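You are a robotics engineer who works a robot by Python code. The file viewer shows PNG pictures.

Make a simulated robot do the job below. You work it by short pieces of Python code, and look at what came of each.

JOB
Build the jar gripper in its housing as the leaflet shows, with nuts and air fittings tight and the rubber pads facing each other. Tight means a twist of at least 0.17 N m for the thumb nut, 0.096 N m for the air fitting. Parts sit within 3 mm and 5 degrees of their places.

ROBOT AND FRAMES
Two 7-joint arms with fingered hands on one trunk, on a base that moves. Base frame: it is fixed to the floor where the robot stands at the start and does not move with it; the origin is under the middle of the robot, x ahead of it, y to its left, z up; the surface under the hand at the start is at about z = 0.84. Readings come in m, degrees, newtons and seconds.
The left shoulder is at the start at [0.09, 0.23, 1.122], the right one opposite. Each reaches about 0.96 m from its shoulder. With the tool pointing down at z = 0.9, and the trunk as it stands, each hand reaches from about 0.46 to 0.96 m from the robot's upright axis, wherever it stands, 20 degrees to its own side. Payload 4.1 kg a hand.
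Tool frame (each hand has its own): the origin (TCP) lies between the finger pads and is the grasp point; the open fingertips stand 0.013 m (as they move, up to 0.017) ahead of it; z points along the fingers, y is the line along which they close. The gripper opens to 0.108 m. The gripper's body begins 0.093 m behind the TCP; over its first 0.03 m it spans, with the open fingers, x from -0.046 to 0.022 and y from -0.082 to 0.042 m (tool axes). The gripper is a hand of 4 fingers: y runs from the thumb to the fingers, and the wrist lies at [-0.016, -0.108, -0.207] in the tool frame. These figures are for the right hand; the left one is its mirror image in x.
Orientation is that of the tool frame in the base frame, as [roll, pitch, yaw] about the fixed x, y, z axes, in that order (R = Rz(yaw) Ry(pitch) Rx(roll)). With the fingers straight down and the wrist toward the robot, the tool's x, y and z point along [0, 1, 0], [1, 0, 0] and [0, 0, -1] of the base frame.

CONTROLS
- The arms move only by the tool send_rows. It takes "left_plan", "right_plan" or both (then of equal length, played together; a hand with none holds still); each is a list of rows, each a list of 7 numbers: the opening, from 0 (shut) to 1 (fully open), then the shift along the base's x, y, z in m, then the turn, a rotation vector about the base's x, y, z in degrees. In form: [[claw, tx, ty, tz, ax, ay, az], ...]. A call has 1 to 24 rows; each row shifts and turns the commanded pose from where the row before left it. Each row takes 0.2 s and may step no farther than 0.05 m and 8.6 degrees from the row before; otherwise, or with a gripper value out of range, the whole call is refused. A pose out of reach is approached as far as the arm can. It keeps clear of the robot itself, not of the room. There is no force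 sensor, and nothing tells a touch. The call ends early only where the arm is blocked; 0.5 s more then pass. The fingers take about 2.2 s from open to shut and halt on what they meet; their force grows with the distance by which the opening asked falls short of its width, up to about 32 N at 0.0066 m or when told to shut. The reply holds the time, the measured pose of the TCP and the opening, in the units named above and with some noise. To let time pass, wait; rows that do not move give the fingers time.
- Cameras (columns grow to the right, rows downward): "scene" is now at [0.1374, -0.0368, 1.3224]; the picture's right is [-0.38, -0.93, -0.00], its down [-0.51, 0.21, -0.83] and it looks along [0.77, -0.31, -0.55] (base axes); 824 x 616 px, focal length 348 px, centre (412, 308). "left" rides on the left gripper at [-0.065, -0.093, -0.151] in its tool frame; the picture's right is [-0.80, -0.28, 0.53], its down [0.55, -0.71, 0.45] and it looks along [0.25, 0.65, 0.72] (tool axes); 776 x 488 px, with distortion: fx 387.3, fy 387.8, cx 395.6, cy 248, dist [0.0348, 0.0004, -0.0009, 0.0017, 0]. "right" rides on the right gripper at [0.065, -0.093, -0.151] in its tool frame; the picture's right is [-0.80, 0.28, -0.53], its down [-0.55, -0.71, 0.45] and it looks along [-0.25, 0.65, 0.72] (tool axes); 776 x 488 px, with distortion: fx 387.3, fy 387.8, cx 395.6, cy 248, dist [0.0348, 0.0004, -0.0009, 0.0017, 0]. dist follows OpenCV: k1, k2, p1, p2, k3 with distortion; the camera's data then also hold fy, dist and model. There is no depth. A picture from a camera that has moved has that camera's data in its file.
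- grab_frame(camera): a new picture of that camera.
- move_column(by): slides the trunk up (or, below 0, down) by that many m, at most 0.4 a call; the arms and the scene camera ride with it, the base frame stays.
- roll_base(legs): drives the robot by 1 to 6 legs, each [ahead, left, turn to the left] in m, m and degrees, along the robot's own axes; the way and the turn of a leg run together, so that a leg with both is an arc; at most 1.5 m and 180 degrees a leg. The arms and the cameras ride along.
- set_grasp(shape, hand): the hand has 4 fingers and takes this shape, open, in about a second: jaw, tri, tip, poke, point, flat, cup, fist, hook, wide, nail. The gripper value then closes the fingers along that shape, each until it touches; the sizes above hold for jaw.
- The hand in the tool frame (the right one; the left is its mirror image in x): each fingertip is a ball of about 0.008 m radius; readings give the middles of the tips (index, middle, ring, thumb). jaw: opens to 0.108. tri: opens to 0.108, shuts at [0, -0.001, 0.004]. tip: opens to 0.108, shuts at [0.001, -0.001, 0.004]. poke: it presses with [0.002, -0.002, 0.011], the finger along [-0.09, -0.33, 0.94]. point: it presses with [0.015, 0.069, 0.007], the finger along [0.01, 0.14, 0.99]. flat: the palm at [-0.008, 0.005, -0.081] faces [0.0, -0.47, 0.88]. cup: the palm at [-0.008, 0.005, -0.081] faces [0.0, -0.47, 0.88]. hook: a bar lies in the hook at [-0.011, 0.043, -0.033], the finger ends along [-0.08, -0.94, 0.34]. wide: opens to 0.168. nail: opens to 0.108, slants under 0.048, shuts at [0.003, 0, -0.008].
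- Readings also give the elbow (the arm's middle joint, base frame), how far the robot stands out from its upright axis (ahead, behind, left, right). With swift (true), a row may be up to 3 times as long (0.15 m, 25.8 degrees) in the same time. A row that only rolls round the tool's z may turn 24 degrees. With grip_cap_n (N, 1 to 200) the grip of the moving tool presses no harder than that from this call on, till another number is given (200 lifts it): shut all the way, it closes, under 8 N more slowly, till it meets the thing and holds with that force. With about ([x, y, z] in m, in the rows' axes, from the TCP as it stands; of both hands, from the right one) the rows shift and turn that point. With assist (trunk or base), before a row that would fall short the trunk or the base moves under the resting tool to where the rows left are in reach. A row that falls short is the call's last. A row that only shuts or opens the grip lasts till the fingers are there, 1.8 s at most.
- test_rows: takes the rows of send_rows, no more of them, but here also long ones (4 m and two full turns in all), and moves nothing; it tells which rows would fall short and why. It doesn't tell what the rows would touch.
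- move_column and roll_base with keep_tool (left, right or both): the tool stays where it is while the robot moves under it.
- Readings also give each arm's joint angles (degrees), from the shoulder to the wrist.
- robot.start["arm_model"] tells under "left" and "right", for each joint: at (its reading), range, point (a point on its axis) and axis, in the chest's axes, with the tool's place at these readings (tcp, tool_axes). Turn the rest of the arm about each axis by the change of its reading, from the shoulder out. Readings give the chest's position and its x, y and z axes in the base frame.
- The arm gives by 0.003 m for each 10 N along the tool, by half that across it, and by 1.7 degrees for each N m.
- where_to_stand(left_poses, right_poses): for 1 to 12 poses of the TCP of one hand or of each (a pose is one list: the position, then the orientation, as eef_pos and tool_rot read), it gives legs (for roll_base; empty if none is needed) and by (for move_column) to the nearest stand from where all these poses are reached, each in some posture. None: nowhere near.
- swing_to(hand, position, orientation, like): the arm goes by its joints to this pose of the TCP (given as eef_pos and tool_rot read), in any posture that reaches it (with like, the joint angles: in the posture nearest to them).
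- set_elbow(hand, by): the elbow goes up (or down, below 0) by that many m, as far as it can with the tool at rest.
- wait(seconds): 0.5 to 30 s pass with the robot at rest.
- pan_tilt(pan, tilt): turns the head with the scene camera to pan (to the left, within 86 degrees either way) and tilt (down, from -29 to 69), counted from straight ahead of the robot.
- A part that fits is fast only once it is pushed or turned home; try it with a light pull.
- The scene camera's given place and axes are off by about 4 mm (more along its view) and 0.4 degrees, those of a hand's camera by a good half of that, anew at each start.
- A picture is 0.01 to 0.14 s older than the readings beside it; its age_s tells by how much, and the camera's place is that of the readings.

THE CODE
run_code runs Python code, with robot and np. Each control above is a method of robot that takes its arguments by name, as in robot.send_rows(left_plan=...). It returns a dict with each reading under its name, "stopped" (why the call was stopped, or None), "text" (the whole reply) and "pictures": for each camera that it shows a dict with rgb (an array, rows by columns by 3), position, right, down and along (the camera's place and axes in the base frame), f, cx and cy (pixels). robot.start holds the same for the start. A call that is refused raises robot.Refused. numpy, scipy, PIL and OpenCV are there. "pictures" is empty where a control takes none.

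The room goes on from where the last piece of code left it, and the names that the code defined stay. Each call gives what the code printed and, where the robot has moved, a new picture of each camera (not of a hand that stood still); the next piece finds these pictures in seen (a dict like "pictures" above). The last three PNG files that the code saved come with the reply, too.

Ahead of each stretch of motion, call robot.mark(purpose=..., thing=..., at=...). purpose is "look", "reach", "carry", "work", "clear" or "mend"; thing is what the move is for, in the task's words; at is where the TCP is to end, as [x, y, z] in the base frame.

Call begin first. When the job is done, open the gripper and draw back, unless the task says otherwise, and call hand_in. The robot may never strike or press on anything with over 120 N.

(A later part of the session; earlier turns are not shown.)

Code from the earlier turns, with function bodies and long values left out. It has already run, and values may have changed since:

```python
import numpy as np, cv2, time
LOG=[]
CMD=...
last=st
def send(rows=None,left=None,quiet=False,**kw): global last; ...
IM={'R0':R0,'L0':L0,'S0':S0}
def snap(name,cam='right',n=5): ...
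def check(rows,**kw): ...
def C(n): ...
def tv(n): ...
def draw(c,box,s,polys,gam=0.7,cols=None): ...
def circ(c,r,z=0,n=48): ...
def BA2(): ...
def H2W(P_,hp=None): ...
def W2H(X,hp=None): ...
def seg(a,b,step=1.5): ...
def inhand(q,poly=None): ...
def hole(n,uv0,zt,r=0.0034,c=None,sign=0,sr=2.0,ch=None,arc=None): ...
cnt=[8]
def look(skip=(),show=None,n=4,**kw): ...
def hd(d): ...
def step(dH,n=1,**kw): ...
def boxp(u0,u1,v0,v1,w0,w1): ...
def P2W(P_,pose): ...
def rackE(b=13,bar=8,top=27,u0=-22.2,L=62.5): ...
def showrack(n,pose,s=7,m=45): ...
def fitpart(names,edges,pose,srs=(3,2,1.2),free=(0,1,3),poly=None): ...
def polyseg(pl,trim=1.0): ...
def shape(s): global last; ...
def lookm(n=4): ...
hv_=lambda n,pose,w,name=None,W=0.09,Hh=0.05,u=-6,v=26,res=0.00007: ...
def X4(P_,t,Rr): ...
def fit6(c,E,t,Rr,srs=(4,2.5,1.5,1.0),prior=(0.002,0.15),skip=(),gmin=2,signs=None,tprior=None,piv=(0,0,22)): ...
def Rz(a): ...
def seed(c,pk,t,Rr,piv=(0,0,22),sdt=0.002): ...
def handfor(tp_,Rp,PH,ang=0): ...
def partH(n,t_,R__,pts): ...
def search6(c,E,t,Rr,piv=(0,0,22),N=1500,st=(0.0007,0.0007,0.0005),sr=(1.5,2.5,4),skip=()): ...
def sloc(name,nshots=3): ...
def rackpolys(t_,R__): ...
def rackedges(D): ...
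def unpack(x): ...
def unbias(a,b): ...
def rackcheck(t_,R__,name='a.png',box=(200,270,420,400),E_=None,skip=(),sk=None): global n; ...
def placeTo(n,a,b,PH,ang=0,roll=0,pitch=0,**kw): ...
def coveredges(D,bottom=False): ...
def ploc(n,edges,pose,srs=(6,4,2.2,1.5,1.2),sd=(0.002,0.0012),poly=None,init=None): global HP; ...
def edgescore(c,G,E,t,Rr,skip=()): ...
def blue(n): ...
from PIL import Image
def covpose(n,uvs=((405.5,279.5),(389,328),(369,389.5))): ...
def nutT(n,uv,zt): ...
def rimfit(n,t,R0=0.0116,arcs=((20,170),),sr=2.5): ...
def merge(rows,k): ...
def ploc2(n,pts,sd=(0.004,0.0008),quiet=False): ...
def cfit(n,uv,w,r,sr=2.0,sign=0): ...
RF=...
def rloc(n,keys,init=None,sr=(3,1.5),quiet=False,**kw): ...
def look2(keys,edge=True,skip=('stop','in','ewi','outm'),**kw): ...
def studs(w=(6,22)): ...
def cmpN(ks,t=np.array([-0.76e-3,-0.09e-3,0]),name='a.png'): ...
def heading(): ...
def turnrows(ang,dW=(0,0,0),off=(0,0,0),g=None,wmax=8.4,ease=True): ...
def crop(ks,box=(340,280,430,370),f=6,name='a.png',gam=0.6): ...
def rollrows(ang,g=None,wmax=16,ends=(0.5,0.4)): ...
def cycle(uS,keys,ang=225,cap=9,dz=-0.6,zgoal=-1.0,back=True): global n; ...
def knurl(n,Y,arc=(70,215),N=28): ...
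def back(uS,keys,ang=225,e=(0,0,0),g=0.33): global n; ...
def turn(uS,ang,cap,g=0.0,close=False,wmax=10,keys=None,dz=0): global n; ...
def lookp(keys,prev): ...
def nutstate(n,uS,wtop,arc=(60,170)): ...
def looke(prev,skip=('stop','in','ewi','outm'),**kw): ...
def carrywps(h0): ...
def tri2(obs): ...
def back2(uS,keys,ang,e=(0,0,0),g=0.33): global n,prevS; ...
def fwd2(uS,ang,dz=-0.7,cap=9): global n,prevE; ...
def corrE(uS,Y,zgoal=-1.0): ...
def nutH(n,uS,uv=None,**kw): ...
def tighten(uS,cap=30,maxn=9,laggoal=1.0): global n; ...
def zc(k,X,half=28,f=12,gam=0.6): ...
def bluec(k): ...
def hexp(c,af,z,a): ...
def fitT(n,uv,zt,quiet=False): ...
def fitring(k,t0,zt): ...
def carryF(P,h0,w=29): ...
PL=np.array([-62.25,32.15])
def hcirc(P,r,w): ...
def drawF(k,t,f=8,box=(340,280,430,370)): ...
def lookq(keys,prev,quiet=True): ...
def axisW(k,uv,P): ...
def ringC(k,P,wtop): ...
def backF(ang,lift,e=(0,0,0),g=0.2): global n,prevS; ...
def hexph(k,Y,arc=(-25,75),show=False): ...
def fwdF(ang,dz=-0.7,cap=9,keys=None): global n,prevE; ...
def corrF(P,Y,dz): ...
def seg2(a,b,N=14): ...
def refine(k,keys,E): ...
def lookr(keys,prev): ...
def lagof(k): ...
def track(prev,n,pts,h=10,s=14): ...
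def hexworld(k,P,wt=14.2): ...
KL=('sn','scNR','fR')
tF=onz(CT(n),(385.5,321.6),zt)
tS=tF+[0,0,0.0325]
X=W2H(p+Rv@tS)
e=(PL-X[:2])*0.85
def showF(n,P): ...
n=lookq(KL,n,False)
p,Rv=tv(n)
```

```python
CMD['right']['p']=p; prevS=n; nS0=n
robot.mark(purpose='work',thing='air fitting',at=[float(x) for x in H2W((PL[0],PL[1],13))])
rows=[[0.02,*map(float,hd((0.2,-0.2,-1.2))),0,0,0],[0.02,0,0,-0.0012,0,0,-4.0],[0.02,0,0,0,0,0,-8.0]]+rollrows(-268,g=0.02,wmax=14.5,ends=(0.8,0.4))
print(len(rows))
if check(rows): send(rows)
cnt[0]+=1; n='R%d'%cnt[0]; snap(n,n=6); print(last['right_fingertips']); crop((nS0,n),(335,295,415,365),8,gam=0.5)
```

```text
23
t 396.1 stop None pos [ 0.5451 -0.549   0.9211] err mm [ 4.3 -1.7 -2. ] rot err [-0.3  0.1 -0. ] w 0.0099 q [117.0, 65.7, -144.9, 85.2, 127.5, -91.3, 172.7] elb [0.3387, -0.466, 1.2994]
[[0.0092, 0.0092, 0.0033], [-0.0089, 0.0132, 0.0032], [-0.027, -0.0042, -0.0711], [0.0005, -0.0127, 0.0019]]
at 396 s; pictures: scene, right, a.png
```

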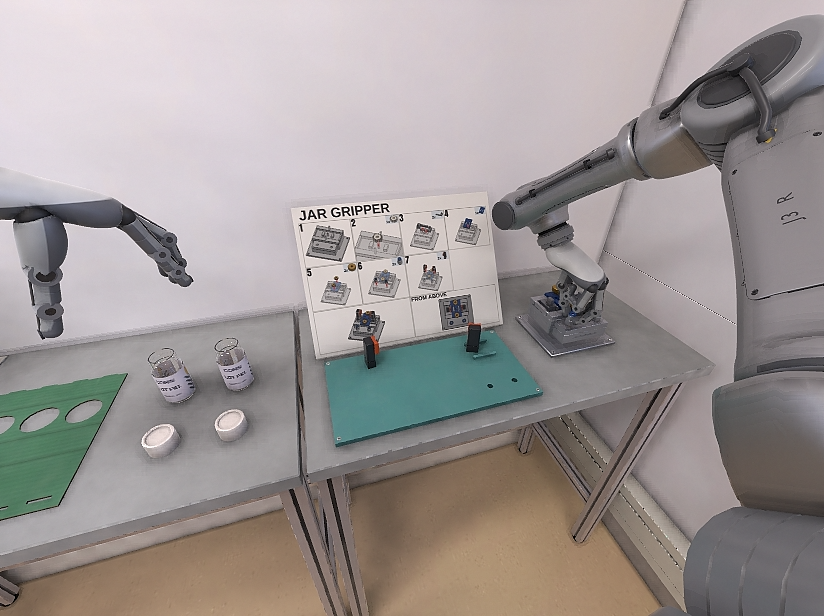

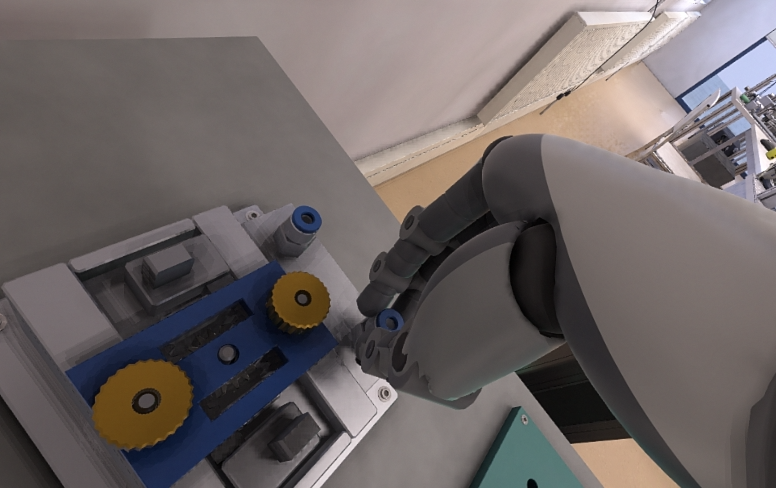

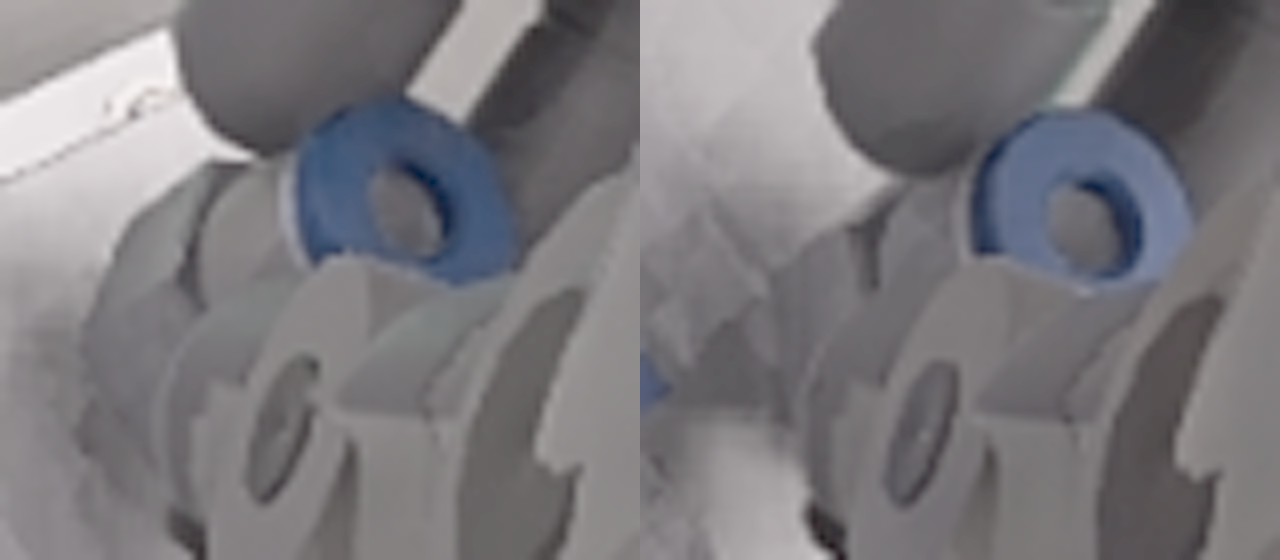

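```python
KE=('sn','ax','sf','scNL'); KF=KL
rloc(n,KE,init={'sn':(303,298),'ax':(228,354),'sf':(146.5,400.5),'scNL':(384.7,393)},sr=(1.5,1.3)); prevE=n
print(axisW(n,(391.5,322.5),PL))
backF(280,12,e=(-0.3,0,0.2)); Y=ringC(n,PL,17.3); ims=[hexph(n,Y,show=True)]
for i in range(2):
    e=corrF(PL,Y,-0.65); fwdF(280,dz=-0.65,cap=15); backF(280,12,e=e); Y=ringC(n,PL,Y[2]-0.65); ims.append(hexph(n,Y,show=True))
print([a for a,b in ims]); Image.fromarray(np.hstack([(255*(b/255.)**0.6).astype(np.uint8) for a,b in ims])).save('a.png')
```

```text
drop scNL 2.314191048073985
R140 res [[-0.25, 0.29], [0.33, -0.14], [-0.17, -0.08], [0.21, -0.05]] tcp(H) [-61.07  30.65  15.76] vis-eef [-3.37 -0.09  1.16] [-0.    0.02 -0.  ]
[-62.2562  32.1094  17.8156]
   t 401.1 tcp [-61.56  33.11  15.48] [92.2, 80.9, -103.4, 67.4, 144.6, -98.7, -120.7]
R141 fitting top [-62.35  32.15  17.16] area 680 in tool [ 1.21 -0.32 -1.68]
   end tcp [-59.18  26.81  16.58] [[8.7, 3.8, 1.0], [-8.9, 12.8, 5.1], [1.5, -8.0, 1.4]] 0.0088
   t 411.7 tcp [-63.34  31.64  15.25] [93.0, 81.0, -105.0, 67.4, 145.3, -98.5, -121.5]
R143 fitting top [-62.43  32.15  16.76] area 675 in tool [-1.03 -0.1  -1.51]
   end tcp [-58.22  23.74  15.85] [[7.8, 7.2, 1.0], [-8.7, 13.1, 4.9], [2.3, -4.9, 0.6]] 0.008
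   t 421.8 tcp [-62.16  32.2   14.49] [92.1, 81.0, -103.7, 67.5, 144.5, -98.4, -121.3]
R145 fitting top [-62.28  32.15  15.87] area 673 in tool [ 0.13  0.03 -1.38]
[np.float64(35.0), np.float64(35.0), np.float64(35.0)]
at 422 s; pictures: scene, right, a.png
```

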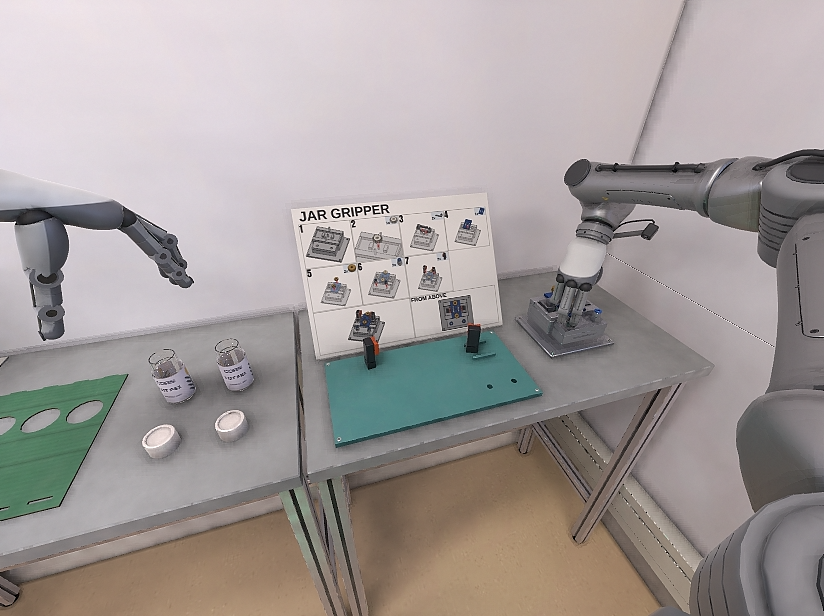

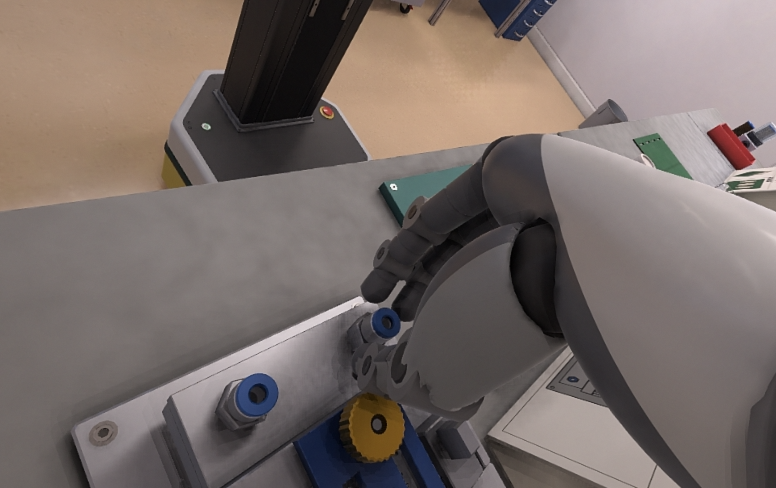

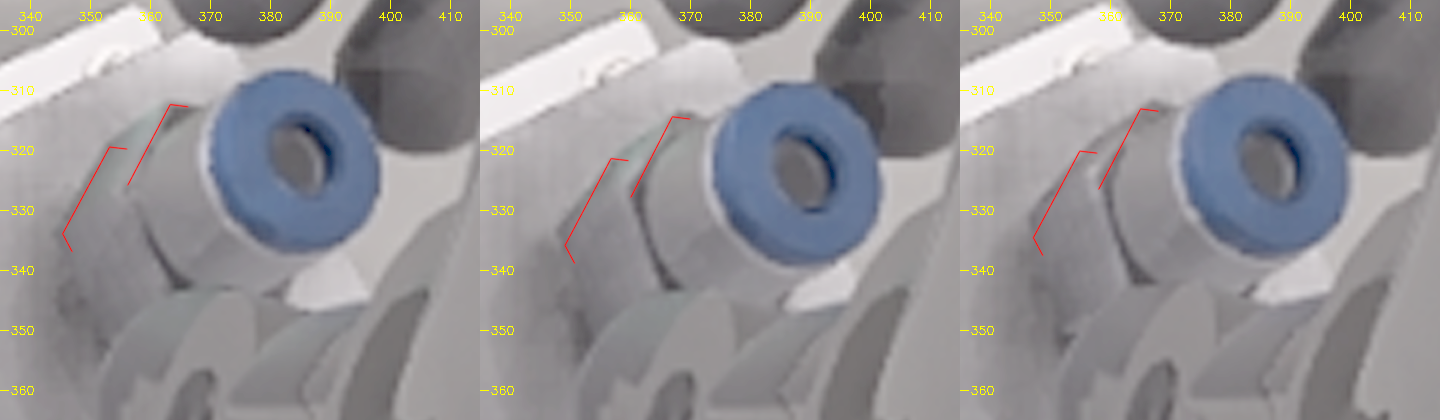

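```python
crop(('R140','R142','R144'),(320,270,440,390),4,gam=0.55)
for l in LOG[-6:]: print(l[0]['time'],l[0]['right_eef_pos'],l[0]['right_tool_rot'],l[0]['right_joint angles'],l[0]['right_grip_width'],np.round(np.array(l[0]['right_fingertips'])[[0,1,3]]*1e3,1).tolist())
for k in ('R140','R142','R144'): p_,R_=tv(k); print(k,((H2W((*PL,16.5))-p_)@R_*1e3).round(1),lagof(k))
print(IM['R144']['state']['text'])
```

```text
396.1 [0.5451, -0.549, 0.9211] [179.8, -0.2, -70.0] [117.0, 65.7, -144.9, 85.2, 127.5, -91.3, 172.7] 0.0099 [[9.2, 9.2, 3.3], [-8.9, 13.2, 3.2], [0.5, -12.7, 1.9]]
401.1 [0.5443, -0.5479, 0.9206] [179.8, -0.2, -149.9] [92.2, 80.9, -103.4, 67.4, 144.6, -98.7, -120.7] 0.0234 [[10.3, 17.7, 3.7], [-9.1, 18.6, 3.4], [-1.1, -17.8, 2.8]]
406.6 [0.5462, -0.553, 0.9226] [180.0, -0.5, -69.7] [117.2, 65.8, -145.0, 85.3, 127.0, -91.1, 172.6] 0.0088 [[8.7, 3.8, 1.0], [-8.9, 12.8, 5.1], [1.5, -8.0, 1.4]]
411.7 [0.542, -0.55, 0.9214] [179.7, 0.0, -149.9] [93.0, 81.0, -105.0, 67.4, 145.3, -98.5, -121.5] 0.023 [[8.8, 18.9, 4.1], [-8.7, 18.2, 4.4], [-0.6, -18.5, 3.3]]
416.8 [0.5472, -0.5578, 0.9213] [180.0, -0.8, -70.0] [117.1, 65.8, -145.1, 85.0, 126.8, -91.2, 172.8] 0.008 [[7.8, 7.2, 1.0], [-8.7, 13.1, 4.9], [2.3, -4.9, 0.6]]
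421.8 [0.544, -0.5489, 0.9198] [179.9, 0.0, -149.7] [92.1, 81.0, -103.7, 67.5, 144.5, -98.4, -121.3] 0.0216 [[9.7, 18.1, 3.5], [-9.1, 17.9, 3.2], [0.2, -18.1, 3.1]]
R140 [-1.9  0.4 -0.7] 0.011709896421308486
R142 [-6.1  0.5  0. ] 0.41701371728976255
R144 [-9.3  0.1 -0.8] -0.03048853940515528
time: 416.8
left_eef_pos: [0.541, 0.1335, 1.1176]
left_tool_rot: [-179.9, 0.2, 38.9]
left_grip_width: 0.1077
left_shape: jaw
left_fingertips: [[-0.0096, 0.0609, 0.0038], [0.0092, 0.0617, 0.004], [0.028, 0.0624, 0.0001], [0.0068, -0.061, 0.0014]]
left_joint angles: [75.8, 60.5, -31.7, 102.4, -85.0, 88.1, -171.6]
left_elbow: [0.3788, 0.4837, 1.1398]
right_eef_pos: [0.5472, -0.5578, 0.9213]
right_tool_rot: [180.0, -0.8, -70.0]
right_grip_width: 0.008
right_shape: tri
right_fingertips: [[0.0078, 0.0072, 0.001], [-0.0087, 0.0131, 0.0049], [-0.0264, -0.0039, -0.0714], [0.0023, -0.0049, 0.0006]]
right_joint angles: [117.1, 65.8, -145.1, 85.0, 126.8, -91.2, 172.8]
right_elbow: [0.3401, -0.4655, 1.3013]
right joints allow a turn about the tool's z of: [0.0, -350.0]
trunk travel left (down, up): [-0.601, 0.339]
robot x, y, heading: [-0.0021, -0.0044, 0.1]
stands out: [0.702, 0.289, 0.568, 0.595]
chest position: [0.0062, -0.0031, 1.0937]
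chest axes: [[1.0, -0.0004, -0.0059], [0.0005, 1.0, 0.0028], [0.0059, -0.0028, 1.0]]
head pan, tilt: [-22.2, 33.5]
at 422 s; pictures: a.png
```

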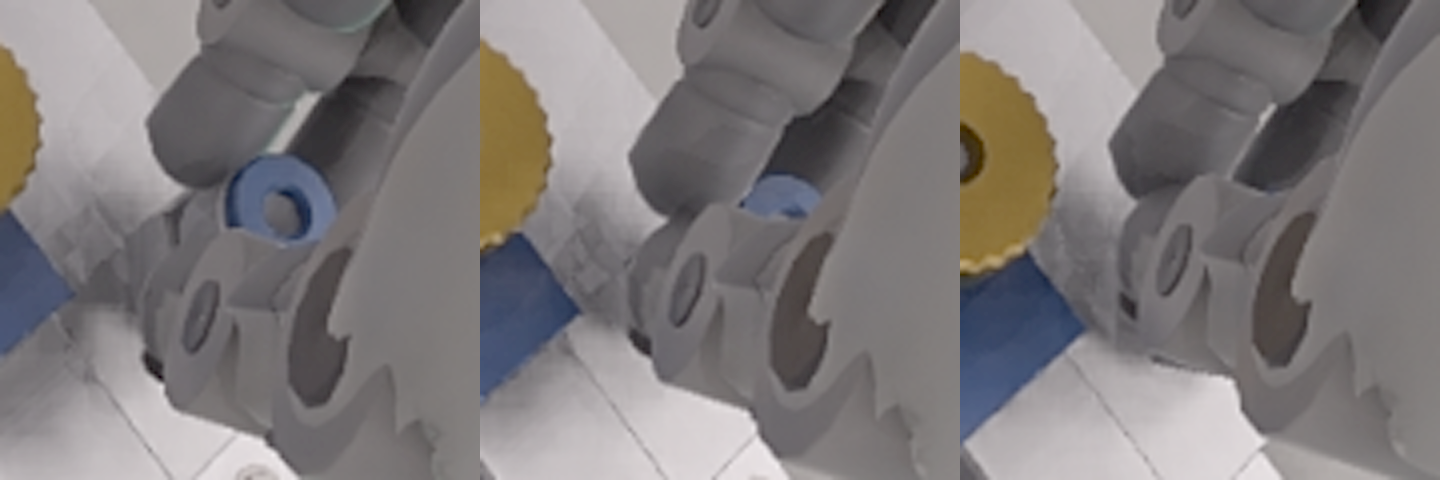

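```python
OFF=np.array([0.002,0.0004,0])
def fwdG(P,Y,ang,cap=12,dz=-0.65,close=True):
    global n,prevE,ORB
    p,Rv=tv(n); CMD['right']['p']=p; t=(H2W(Y)-p)@Rv; d=Rv@np.r_[(t-OFF)[:2]*0.8,0]
    pre=[[0.13,*map(float,d),0,0,0],[0.02,0,0,0,0,0,0]] if close else []
    CMD['right']['g']=0.02
    tr=turnrows(-ang,dW=(0,0,dz*1e-3),off=OFF,wmax=15.5); ORB=np.array(tr)[:,1:4].sum(0); ORB[2]=0
    rows=pre+tr
    if not check(rows,swift=True): raise Exception('reach')
    r=send(rows,grip_cap_n=cap,quiet=True,swift=True)
    if r['stopped']: raise Exception('stopped')
fwdG(PL,Y,275)
n=lookq(KE,'R140'); prevE=n; p_,R_=tv(n); print(last['time'],W2H(p_),((H2W((*PL,15.3))-p_)@R_*1e3).round(1),lagof(n),last['right_fingertips'],ORB)
crop(('R140','R144',n),(320,270,440,390),4,gam=0.55)
```

```text
426.9 [-58.7384  29.5323  17.0245] [-4.   1.7  1.7] 0.22531846019450086 [[0.008, 0.0052, 0.0023], [-0.009, 0.0155, 0.0036], [-0.0274, -0.0041, -0.071], [0.0006, -0.0089, 0.002]] [-0.0024  0.0013  0.    ]
at 427 s; pictures: scene, right, a.png
```

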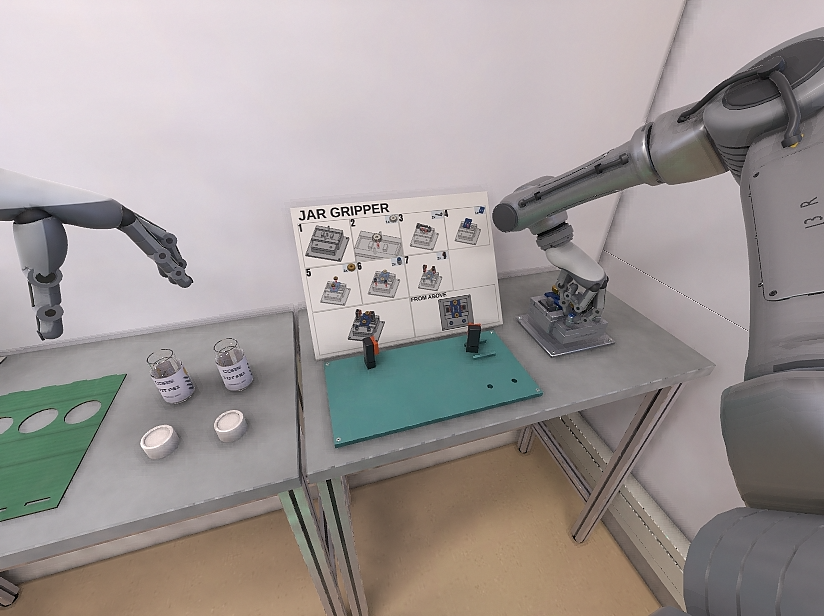

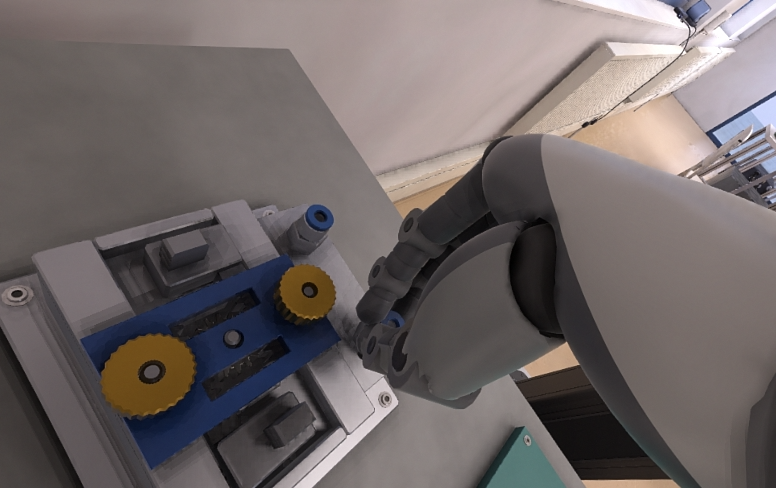

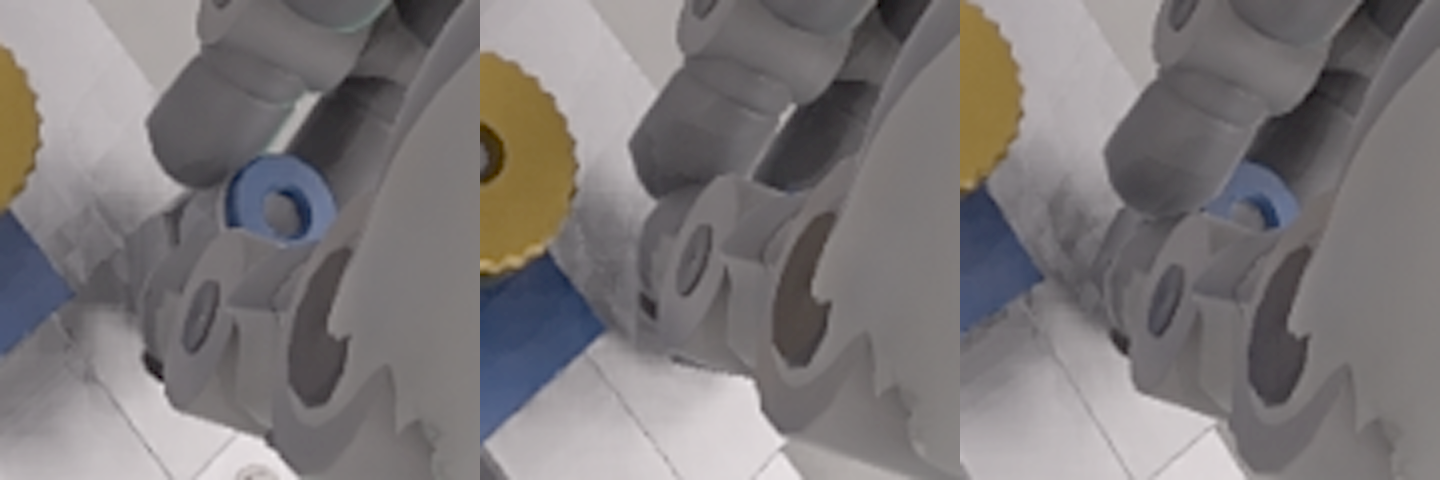

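```python
eH=W2H(H2W((0,0,0))-ORB)
backF(275,12,e=(eH[0],eH[1],-1.4)); Y=ringC(n,PL,15.2); ph,o=hexph(n,Y,show=True); print(ph); Image.fromarray((255*(o/255.)**0.6).astype(np.uint8)).save('a.png')
```

```text
t 431.9 tcp [-61.7   33.77  13.82] [93.4, 80.7, -105.9, 67.6, 145.4, -97.6, -121.4]
R147 fitting top [-62.33  32.15  15.37] area 680 in tool [ 1.45 -0.96 -1.54]
24.0
at 432 s; pictures: scene, right, a.png
```

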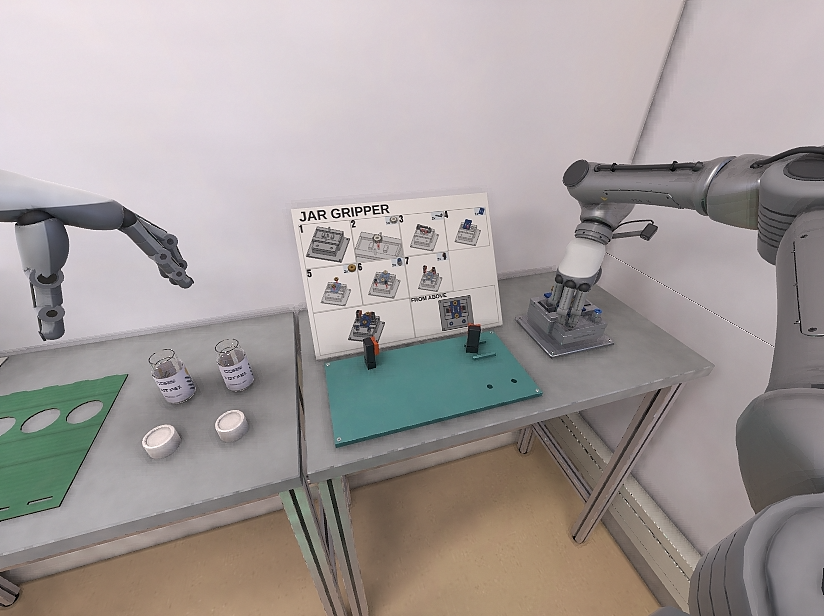

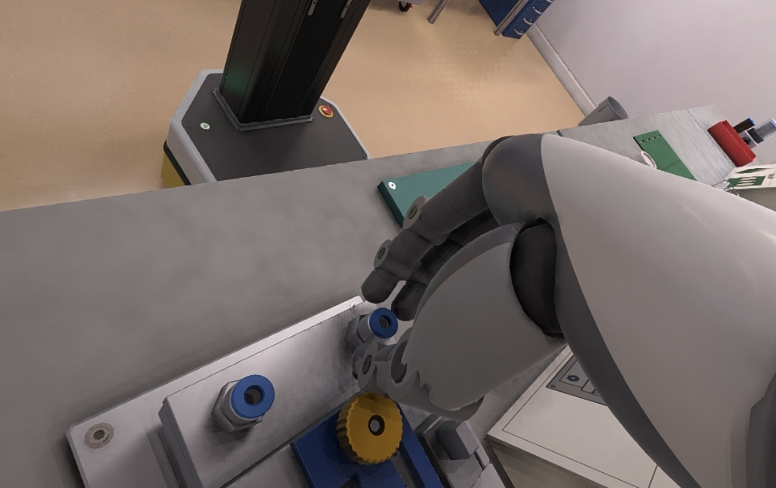

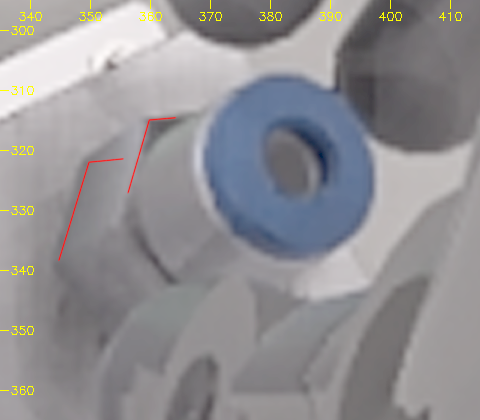

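```python
def fwdG(P,Y,ang,cap=12,dz=-0.65,zin=-0.003):
    global n,prevE,ORB
    p,Rv=tv(n); CMD['right']['p']=p; t=(H2W(Y)-p)@Rv; d=Rv@((t-OFF-[0,0,zin])*0.8)
    pre=[[0.13,*map(float,d),0,0,0],[0.02,0,0,0,0,0,0]]
    CMD['right']['g']=0.02
    tr=turnrows(-ang,dW=(0,0,dz*1e-3),off=OFF,wmax=15.5); ORB=np.array(tr)[:,1:4].sum(0); ORB[2]=0
    rows=pre+tr
    if not check(rows,swift=True): raise Exception('reach')
    r=send(rows,grip_cap_n=cap,quiet=True,swift=True)
    if r['stopped']: raise Exception('stopped')
fwdG(PL,Y,255,cap=12,dz=-1.2)
n=lookr(('sn','ax','sf','scNL','scNR','scFL'),prevE); prevE=n; p_,R_=tv(n); print(last['time'],W2H(p_),((H2W((*PL,14.8))-p_)@R_*1e3).round(1),lagof(n),last['right_fingertips'],ORB)
crop(('R140','R146',n),(320,270,440,390),4,gam=0.55)
```

```text
landmarks ['sn', 'ax', 'sf', 'scNL']
R148 res [[0.11, 0.01], [-0.13, -0.06], [0.01, 0.09], [0.04, -0.1]] tcp(H) [-63.11  34.91  11.9 ] vis-eef [-2.93 -0.37  0.9 ] [ 0.01  0.   -0.01]
436.6 [-63.1132  34.9068  11.9028] [ 2.4  1.6 -2.9] 0.4151074934381995 [[0.0095, 0.0134, 0.0037], [-0.0099, 0.0079, 0.0017], [-0.0273, -0.0052, -0.0714], [0.0017, -0.0095, 0.0017]] [-0.0031  0.001   0.    ]
at 437 s; pictures: scene, right, a.png
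```

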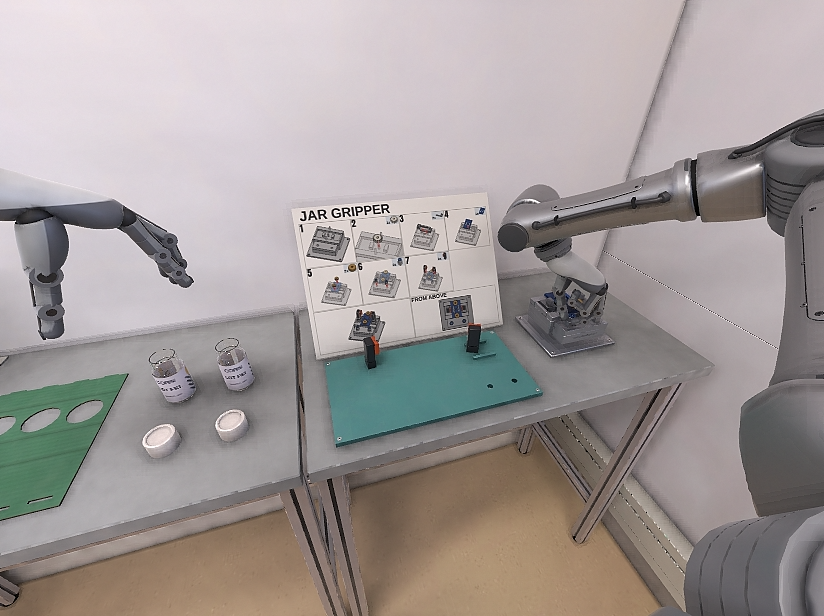

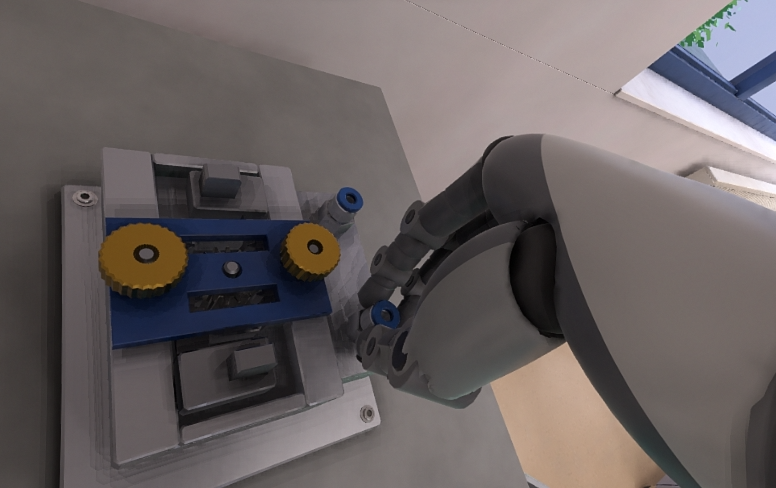

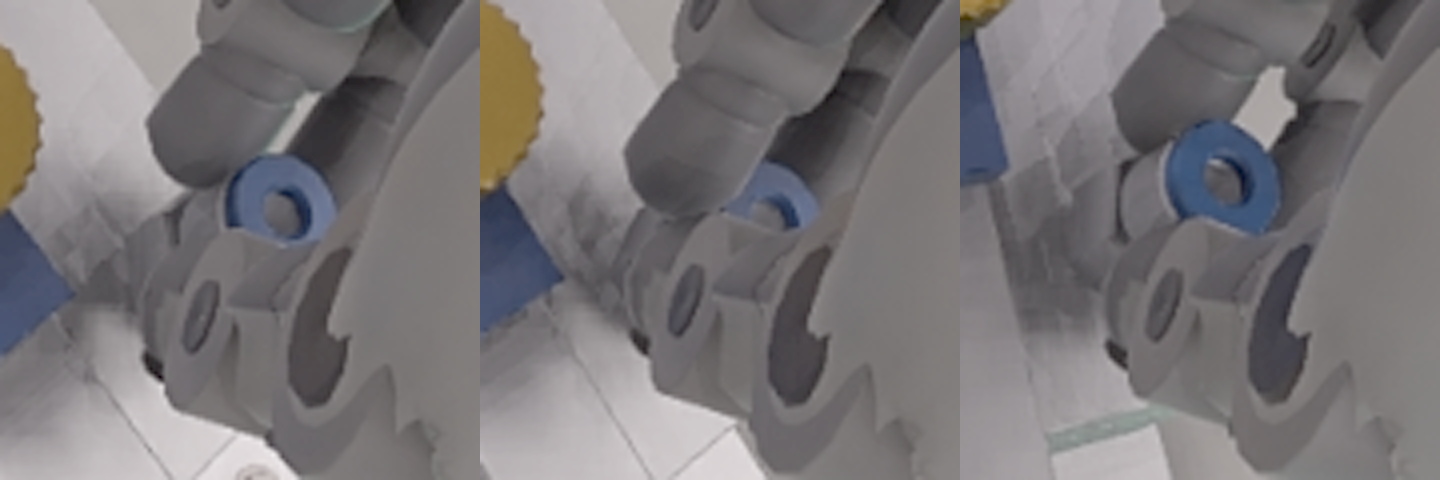

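```python
eH=W2H(H2W((0,0,0))-ORB)
backF(255,14,e=(eH[0],eH[1],0.6)); Y=ringC(n,PL,14.7); ph,o=hexph(n,Y,show=True); print(ph); Image.fromarray((255*(o/255.)**0.6).astype(np.uint8)).save('a.png')
```

```text
t 441.4 tcp [-61.55  33.8   13.32] [92.8, 80.7, -104.7, 67.3, 145.1, -98.0, -121.6]
R149 fitting top [-62.41  32.14  14.63] area 671 in tool [ 1.66 -0.85 -1.32]
35.0
at 441 s; pictures: scene, right, a.png
```

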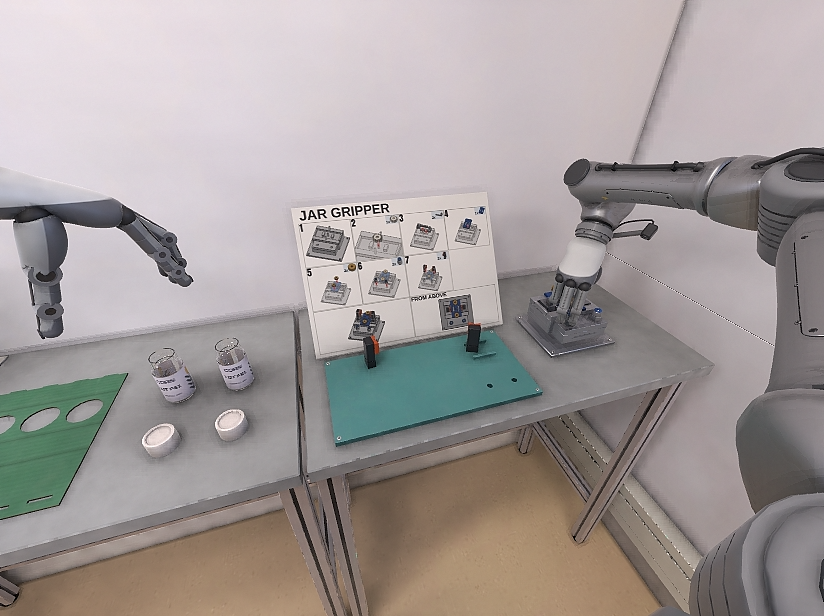

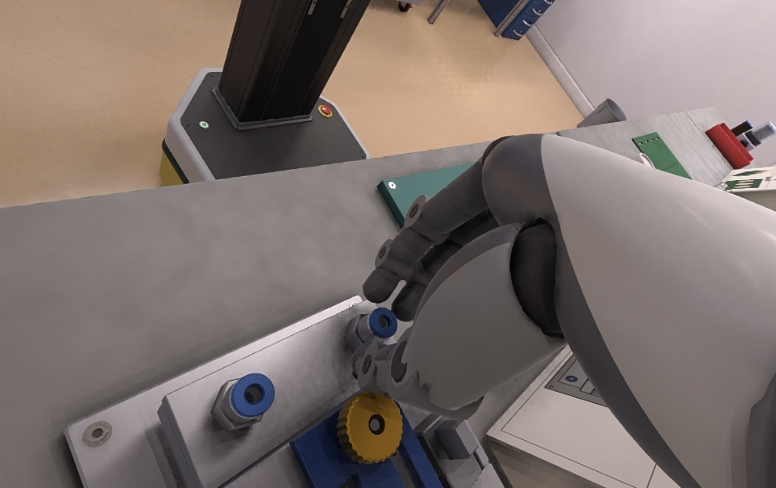

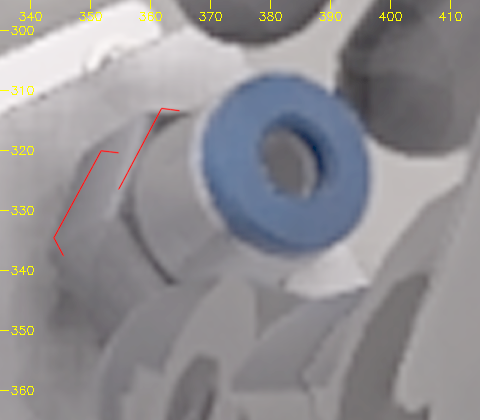

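```python
import inspect
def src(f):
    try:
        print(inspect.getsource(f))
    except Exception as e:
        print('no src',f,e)
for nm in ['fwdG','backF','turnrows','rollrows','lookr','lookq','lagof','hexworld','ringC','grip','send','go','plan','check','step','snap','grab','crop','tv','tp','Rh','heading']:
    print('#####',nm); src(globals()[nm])
print(n,Y,CMD['right'])
```

```text
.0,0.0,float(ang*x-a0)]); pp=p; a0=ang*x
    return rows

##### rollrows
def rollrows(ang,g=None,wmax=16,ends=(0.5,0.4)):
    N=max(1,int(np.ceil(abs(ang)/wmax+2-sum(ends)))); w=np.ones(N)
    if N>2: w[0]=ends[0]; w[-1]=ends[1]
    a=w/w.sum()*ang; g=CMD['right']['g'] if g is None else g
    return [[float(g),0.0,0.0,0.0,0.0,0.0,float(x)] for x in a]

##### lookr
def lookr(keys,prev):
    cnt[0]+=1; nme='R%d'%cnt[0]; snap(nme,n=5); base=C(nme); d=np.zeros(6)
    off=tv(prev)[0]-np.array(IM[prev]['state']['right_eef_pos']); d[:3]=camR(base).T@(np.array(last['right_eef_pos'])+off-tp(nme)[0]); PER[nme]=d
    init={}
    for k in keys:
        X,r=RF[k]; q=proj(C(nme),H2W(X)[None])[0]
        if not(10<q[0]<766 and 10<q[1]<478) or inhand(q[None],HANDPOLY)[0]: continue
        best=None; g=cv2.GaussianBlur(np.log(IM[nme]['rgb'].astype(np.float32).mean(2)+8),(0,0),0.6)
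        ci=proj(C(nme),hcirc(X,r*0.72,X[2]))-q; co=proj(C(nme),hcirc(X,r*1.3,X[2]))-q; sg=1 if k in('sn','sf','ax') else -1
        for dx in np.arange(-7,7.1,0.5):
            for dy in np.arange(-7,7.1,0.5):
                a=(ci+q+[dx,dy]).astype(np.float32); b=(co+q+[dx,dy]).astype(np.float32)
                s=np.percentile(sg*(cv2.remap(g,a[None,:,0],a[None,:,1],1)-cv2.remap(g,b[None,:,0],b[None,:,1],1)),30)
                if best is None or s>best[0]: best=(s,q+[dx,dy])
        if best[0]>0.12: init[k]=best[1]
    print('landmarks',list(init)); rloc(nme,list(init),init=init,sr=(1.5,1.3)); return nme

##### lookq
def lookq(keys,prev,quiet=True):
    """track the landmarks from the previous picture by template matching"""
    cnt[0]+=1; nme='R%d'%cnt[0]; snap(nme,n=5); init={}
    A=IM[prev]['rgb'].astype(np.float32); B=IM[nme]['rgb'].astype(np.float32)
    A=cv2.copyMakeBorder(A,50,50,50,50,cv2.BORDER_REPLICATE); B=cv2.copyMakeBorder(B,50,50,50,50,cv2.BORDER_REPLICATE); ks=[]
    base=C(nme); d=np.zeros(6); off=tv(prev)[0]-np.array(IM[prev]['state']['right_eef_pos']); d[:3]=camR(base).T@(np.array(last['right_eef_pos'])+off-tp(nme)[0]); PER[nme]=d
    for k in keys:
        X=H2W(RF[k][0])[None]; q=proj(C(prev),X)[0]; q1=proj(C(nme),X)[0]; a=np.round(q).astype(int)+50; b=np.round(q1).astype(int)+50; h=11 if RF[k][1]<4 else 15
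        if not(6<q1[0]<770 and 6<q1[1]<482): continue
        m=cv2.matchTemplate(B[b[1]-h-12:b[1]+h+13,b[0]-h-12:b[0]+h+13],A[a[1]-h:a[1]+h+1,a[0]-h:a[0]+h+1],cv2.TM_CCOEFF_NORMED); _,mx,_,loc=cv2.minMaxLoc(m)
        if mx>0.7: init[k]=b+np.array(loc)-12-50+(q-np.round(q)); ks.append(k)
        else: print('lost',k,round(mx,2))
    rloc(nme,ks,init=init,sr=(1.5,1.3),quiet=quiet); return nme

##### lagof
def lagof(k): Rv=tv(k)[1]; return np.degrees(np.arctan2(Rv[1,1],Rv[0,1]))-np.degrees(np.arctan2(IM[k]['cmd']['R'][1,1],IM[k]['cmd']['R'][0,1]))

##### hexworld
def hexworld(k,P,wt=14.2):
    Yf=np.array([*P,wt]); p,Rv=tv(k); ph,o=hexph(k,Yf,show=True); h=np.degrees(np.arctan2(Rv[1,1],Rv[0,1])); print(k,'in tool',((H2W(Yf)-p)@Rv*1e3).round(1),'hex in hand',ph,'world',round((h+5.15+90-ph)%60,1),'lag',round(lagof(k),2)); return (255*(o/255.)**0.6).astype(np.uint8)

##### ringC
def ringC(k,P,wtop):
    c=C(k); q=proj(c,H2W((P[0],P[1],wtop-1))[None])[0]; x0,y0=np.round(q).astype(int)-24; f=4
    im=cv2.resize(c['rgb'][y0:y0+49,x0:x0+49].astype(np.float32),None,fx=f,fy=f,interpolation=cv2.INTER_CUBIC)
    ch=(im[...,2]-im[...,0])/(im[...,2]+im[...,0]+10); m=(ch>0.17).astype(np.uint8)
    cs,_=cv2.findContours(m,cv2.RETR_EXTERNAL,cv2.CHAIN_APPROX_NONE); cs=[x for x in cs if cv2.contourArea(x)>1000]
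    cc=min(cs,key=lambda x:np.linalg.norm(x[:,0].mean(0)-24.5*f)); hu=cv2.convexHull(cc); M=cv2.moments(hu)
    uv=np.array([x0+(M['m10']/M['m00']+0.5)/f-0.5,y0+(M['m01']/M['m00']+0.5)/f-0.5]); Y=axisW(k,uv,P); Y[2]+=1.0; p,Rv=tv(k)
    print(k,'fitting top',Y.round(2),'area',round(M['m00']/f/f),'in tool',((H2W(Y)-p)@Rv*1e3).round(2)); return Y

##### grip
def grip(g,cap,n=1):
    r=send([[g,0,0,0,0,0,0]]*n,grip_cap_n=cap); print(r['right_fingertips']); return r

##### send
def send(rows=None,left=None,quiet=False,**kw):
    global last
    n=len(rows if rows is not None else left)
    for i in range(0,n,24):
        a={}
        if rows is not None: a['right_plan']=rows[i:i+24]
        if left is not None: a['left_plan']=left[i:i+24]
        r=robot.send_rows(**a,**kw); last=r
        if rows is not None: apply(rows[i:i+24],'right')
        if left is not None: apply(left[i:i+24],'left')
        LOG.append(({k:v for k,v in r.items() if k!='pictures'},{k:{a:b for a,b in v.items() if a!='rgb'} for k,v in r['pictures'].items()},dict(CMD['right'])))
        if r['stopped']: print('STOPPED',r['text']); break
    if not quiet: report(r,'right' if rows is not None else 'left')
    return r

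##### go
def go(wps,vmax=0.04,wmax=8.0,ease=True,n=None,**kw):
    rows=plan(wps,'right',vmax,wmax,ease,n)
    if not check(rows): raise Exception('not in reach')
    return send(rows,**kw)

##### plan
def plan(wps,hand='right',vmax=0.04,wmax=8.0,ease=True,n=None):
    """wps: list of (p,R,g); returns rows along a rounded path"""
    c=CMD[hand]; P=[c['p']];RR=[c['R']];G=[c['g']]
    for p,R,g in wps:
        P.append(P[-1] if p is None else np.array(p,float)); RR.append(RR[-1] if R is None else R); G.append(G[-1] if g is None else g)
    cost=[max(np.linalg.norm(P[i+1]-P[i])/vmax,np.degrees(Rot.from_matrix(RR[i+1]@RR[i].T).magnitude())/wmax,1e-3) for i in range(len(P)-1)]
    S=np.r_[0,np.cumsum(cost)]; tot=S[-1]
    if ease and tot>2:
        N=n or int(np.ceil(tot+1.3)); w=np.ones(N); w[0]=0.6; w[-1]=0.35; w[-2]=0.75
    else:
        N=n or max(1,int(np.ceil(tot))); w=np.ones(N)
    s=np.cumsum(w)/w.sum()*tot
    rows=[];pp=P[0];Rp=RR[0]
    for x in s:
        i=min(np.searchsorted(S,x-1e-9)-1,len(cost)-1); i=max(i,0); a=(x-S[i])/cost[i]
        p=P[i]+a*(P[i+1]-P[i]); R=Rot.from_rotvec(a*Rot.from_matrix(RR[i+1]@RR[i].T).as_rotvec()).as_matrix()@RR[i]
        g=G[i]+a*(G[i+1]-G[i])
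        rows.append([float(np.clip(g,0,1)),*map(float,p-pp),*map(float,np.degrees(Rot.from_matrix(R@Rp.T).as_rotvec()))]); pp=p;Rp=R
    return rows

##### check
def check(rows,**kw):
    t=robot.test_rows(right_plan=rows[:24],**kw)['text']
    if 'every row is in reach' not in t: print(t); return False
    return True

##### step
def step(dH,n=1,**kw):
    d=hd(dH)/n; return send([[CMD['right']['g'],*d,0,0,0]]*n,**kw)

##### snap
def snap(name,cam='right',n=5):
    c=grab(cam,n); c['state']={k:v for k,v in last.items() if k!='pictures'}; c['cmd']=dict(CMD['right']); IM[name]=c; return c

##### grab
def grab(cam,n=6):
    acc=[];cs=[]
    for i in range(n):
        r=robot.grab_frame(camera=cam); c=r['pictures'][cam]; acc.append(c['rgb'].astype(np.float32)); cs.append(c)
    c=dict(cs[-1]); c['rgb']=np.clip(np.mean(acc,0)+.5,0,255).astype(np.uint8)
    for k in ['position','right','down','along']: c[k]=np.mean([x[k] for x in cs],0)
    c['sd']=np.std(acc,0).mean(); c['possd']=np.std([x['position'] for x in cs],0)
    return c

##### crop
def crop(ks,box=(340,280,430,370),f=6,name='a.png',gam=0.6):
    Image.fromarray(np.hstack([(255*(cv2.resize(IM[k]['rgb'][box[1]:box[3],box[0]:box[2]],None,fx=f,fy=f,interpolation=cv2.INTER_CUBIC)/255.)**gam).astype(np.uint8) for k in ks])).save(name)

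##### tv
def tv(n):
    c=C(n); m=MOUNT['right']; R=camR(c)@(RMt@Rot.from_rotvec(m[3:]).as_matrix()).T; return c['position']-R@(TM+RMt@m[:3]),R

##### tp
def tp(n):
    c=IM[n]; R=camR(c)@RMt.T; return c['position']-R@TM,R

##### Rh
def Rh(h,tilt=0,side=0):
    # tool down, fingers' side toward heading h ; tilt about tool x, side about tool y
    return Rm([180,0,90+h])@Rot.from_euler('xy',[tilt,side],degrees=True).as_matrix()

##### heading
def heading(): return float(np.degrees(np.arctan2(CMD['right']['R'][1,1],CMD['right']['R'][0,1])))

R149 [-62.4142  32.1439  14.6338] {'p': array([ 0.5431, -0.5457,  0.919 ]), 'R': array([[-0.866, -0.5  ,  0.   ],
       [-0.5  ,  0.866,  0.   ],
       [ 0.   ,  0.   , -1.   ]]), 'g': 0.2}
at 441 s; pictures: none, as the robot has not moved
```

```python
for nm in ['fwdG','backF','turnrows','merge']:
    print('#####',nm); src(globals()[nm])
print(OFF,ORB,KF)
Image.fromarray(IM[n]['rgb']).save('a.png')
```

```text
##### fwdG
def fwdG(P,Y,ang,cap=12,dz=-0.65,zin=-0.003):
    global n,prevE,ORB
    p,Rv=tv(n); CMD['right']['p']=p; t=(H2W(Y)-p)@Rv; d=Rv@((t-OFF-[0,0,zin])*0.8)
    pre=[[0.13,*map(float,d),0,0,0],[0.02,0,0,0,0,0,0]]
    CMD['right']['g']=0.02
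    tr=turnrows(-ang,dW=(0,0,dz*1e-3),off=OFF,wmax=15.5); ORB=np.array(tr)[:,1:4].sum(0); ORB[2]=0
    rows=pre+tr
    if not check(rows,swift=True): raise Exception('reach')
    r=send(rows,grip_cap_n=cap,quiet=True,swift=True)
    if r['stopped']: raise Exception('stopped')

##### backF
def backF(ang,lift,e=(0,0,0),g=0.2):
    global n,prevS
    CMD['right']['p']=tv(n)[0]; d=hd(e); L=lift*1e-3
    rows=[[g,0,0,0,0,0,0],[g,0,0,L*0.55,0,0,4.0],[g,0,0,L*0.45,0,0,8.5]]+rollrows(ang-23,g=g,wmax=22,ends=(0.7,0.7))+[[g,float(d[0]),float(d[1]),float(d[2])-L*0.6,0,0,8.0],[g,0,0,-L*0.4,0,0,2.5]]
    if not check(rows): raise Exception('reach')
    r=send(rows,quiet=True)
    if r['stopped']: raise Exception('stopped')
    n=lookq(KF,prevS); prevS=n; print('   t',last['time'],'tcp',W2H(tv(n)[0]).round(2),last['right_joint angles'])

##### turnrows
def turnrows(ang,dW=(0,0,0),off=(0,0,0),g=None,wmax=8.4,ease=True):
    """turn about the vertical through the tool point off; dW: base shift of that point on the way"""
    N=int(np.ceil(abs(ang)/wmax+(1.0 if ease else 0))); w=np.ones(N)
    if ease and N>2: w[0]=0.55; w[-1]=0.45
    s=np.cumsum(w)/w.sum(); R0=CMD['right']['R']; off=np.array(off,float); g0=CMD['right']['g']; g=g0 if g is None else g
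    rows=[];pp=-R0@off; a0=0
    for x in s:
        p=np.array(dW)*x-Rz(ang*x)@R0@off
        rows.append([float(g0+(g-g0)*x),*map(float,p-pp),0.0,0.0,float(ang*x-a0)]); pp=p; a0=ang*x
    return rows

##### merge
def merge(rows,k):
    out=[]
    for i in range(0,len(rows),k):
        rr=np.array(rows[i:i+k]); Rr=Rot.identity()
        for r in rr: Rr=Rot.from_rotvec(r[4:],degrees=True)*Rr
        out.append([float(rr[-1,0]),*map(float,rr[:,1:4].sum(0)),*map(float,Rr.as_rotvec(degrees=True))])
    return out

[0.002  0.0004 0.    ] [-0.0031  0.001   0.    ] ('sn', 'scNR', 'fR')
at 441 s; pictures: a.png
```

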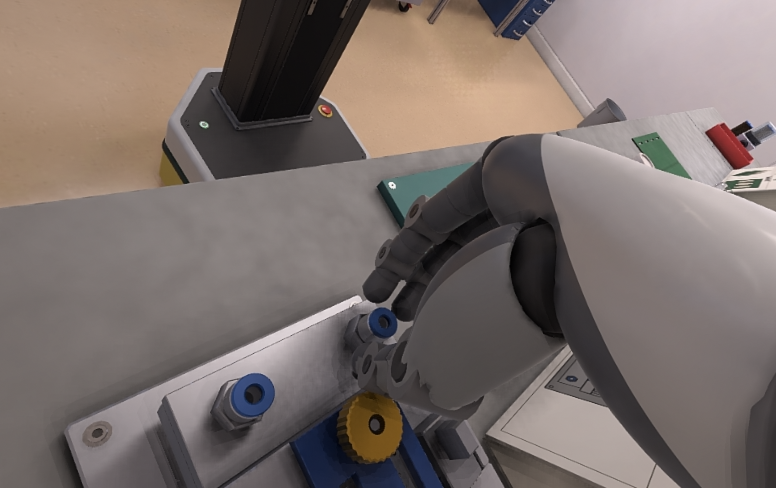

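```python
robot.mark(purpose='work',thing='air fitting',at=[float(x) for x in H2W((PL[0],PL[1],11.5))])
fwdG(PL,Y,160,cap=12,dz=-0.8)
print(heading(),last['right_fingertips'],last['right_joint angles'])
n0=n
n=lookr(('sn','sf','ax','scNL','scFL','scNR'),n0)
print(W2H(tv(n)[0]),lagof(n))
o=hexworld(n,PL); Y2=ringC(n,PL,14.3)
Image.fromarray(o).save('b.png')
```

```text
-39.99999999999964 [[0.0071, 0.0114, 0.0031], [-0.008, 0.0115, 0.005], [-0.0272, -0.0064, -0.0669], [0.0011, -0.0083, 0.0024]] [106.6, 104.6, -125.5, 124.9, 51.3, -58.3, 92.9]
landmarks ['sf', 'scNL', 'scFL']
R150 res [[-0.05, 0.26], [0.03, 0.06], [0.02, -0.36]] tcp(H) [-55.18  39.36  12.5 ] vis-eef [-0.23 -0.85  0.  ] [ 0.   -0.    0.02]
[-55.1832  39.36    12.5042] 2.2653853572233302
R150 in tool [-9.9 -2.  -1.7] hex in hand 14.0 world 43.4 lag 2.27
Traceback (most recent call last):
  File "code171", line 7, in <module>
    o=hexworld(n,PL); Y2=ringC(n,PL,14.3)
                         ~~~~~^^^^^^^^^^^
  File "code142", line 8, in ringC
    cc=min(cs,key=lambda x:np.linalg.norm(x[:,0].mean(0)-24.5*f)); hu=cv2.convexHull(cc); M=cv2.moments(hu)
ValueError: min() iterable argument is empty
at 445 s; pictures: scene, right, left
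```

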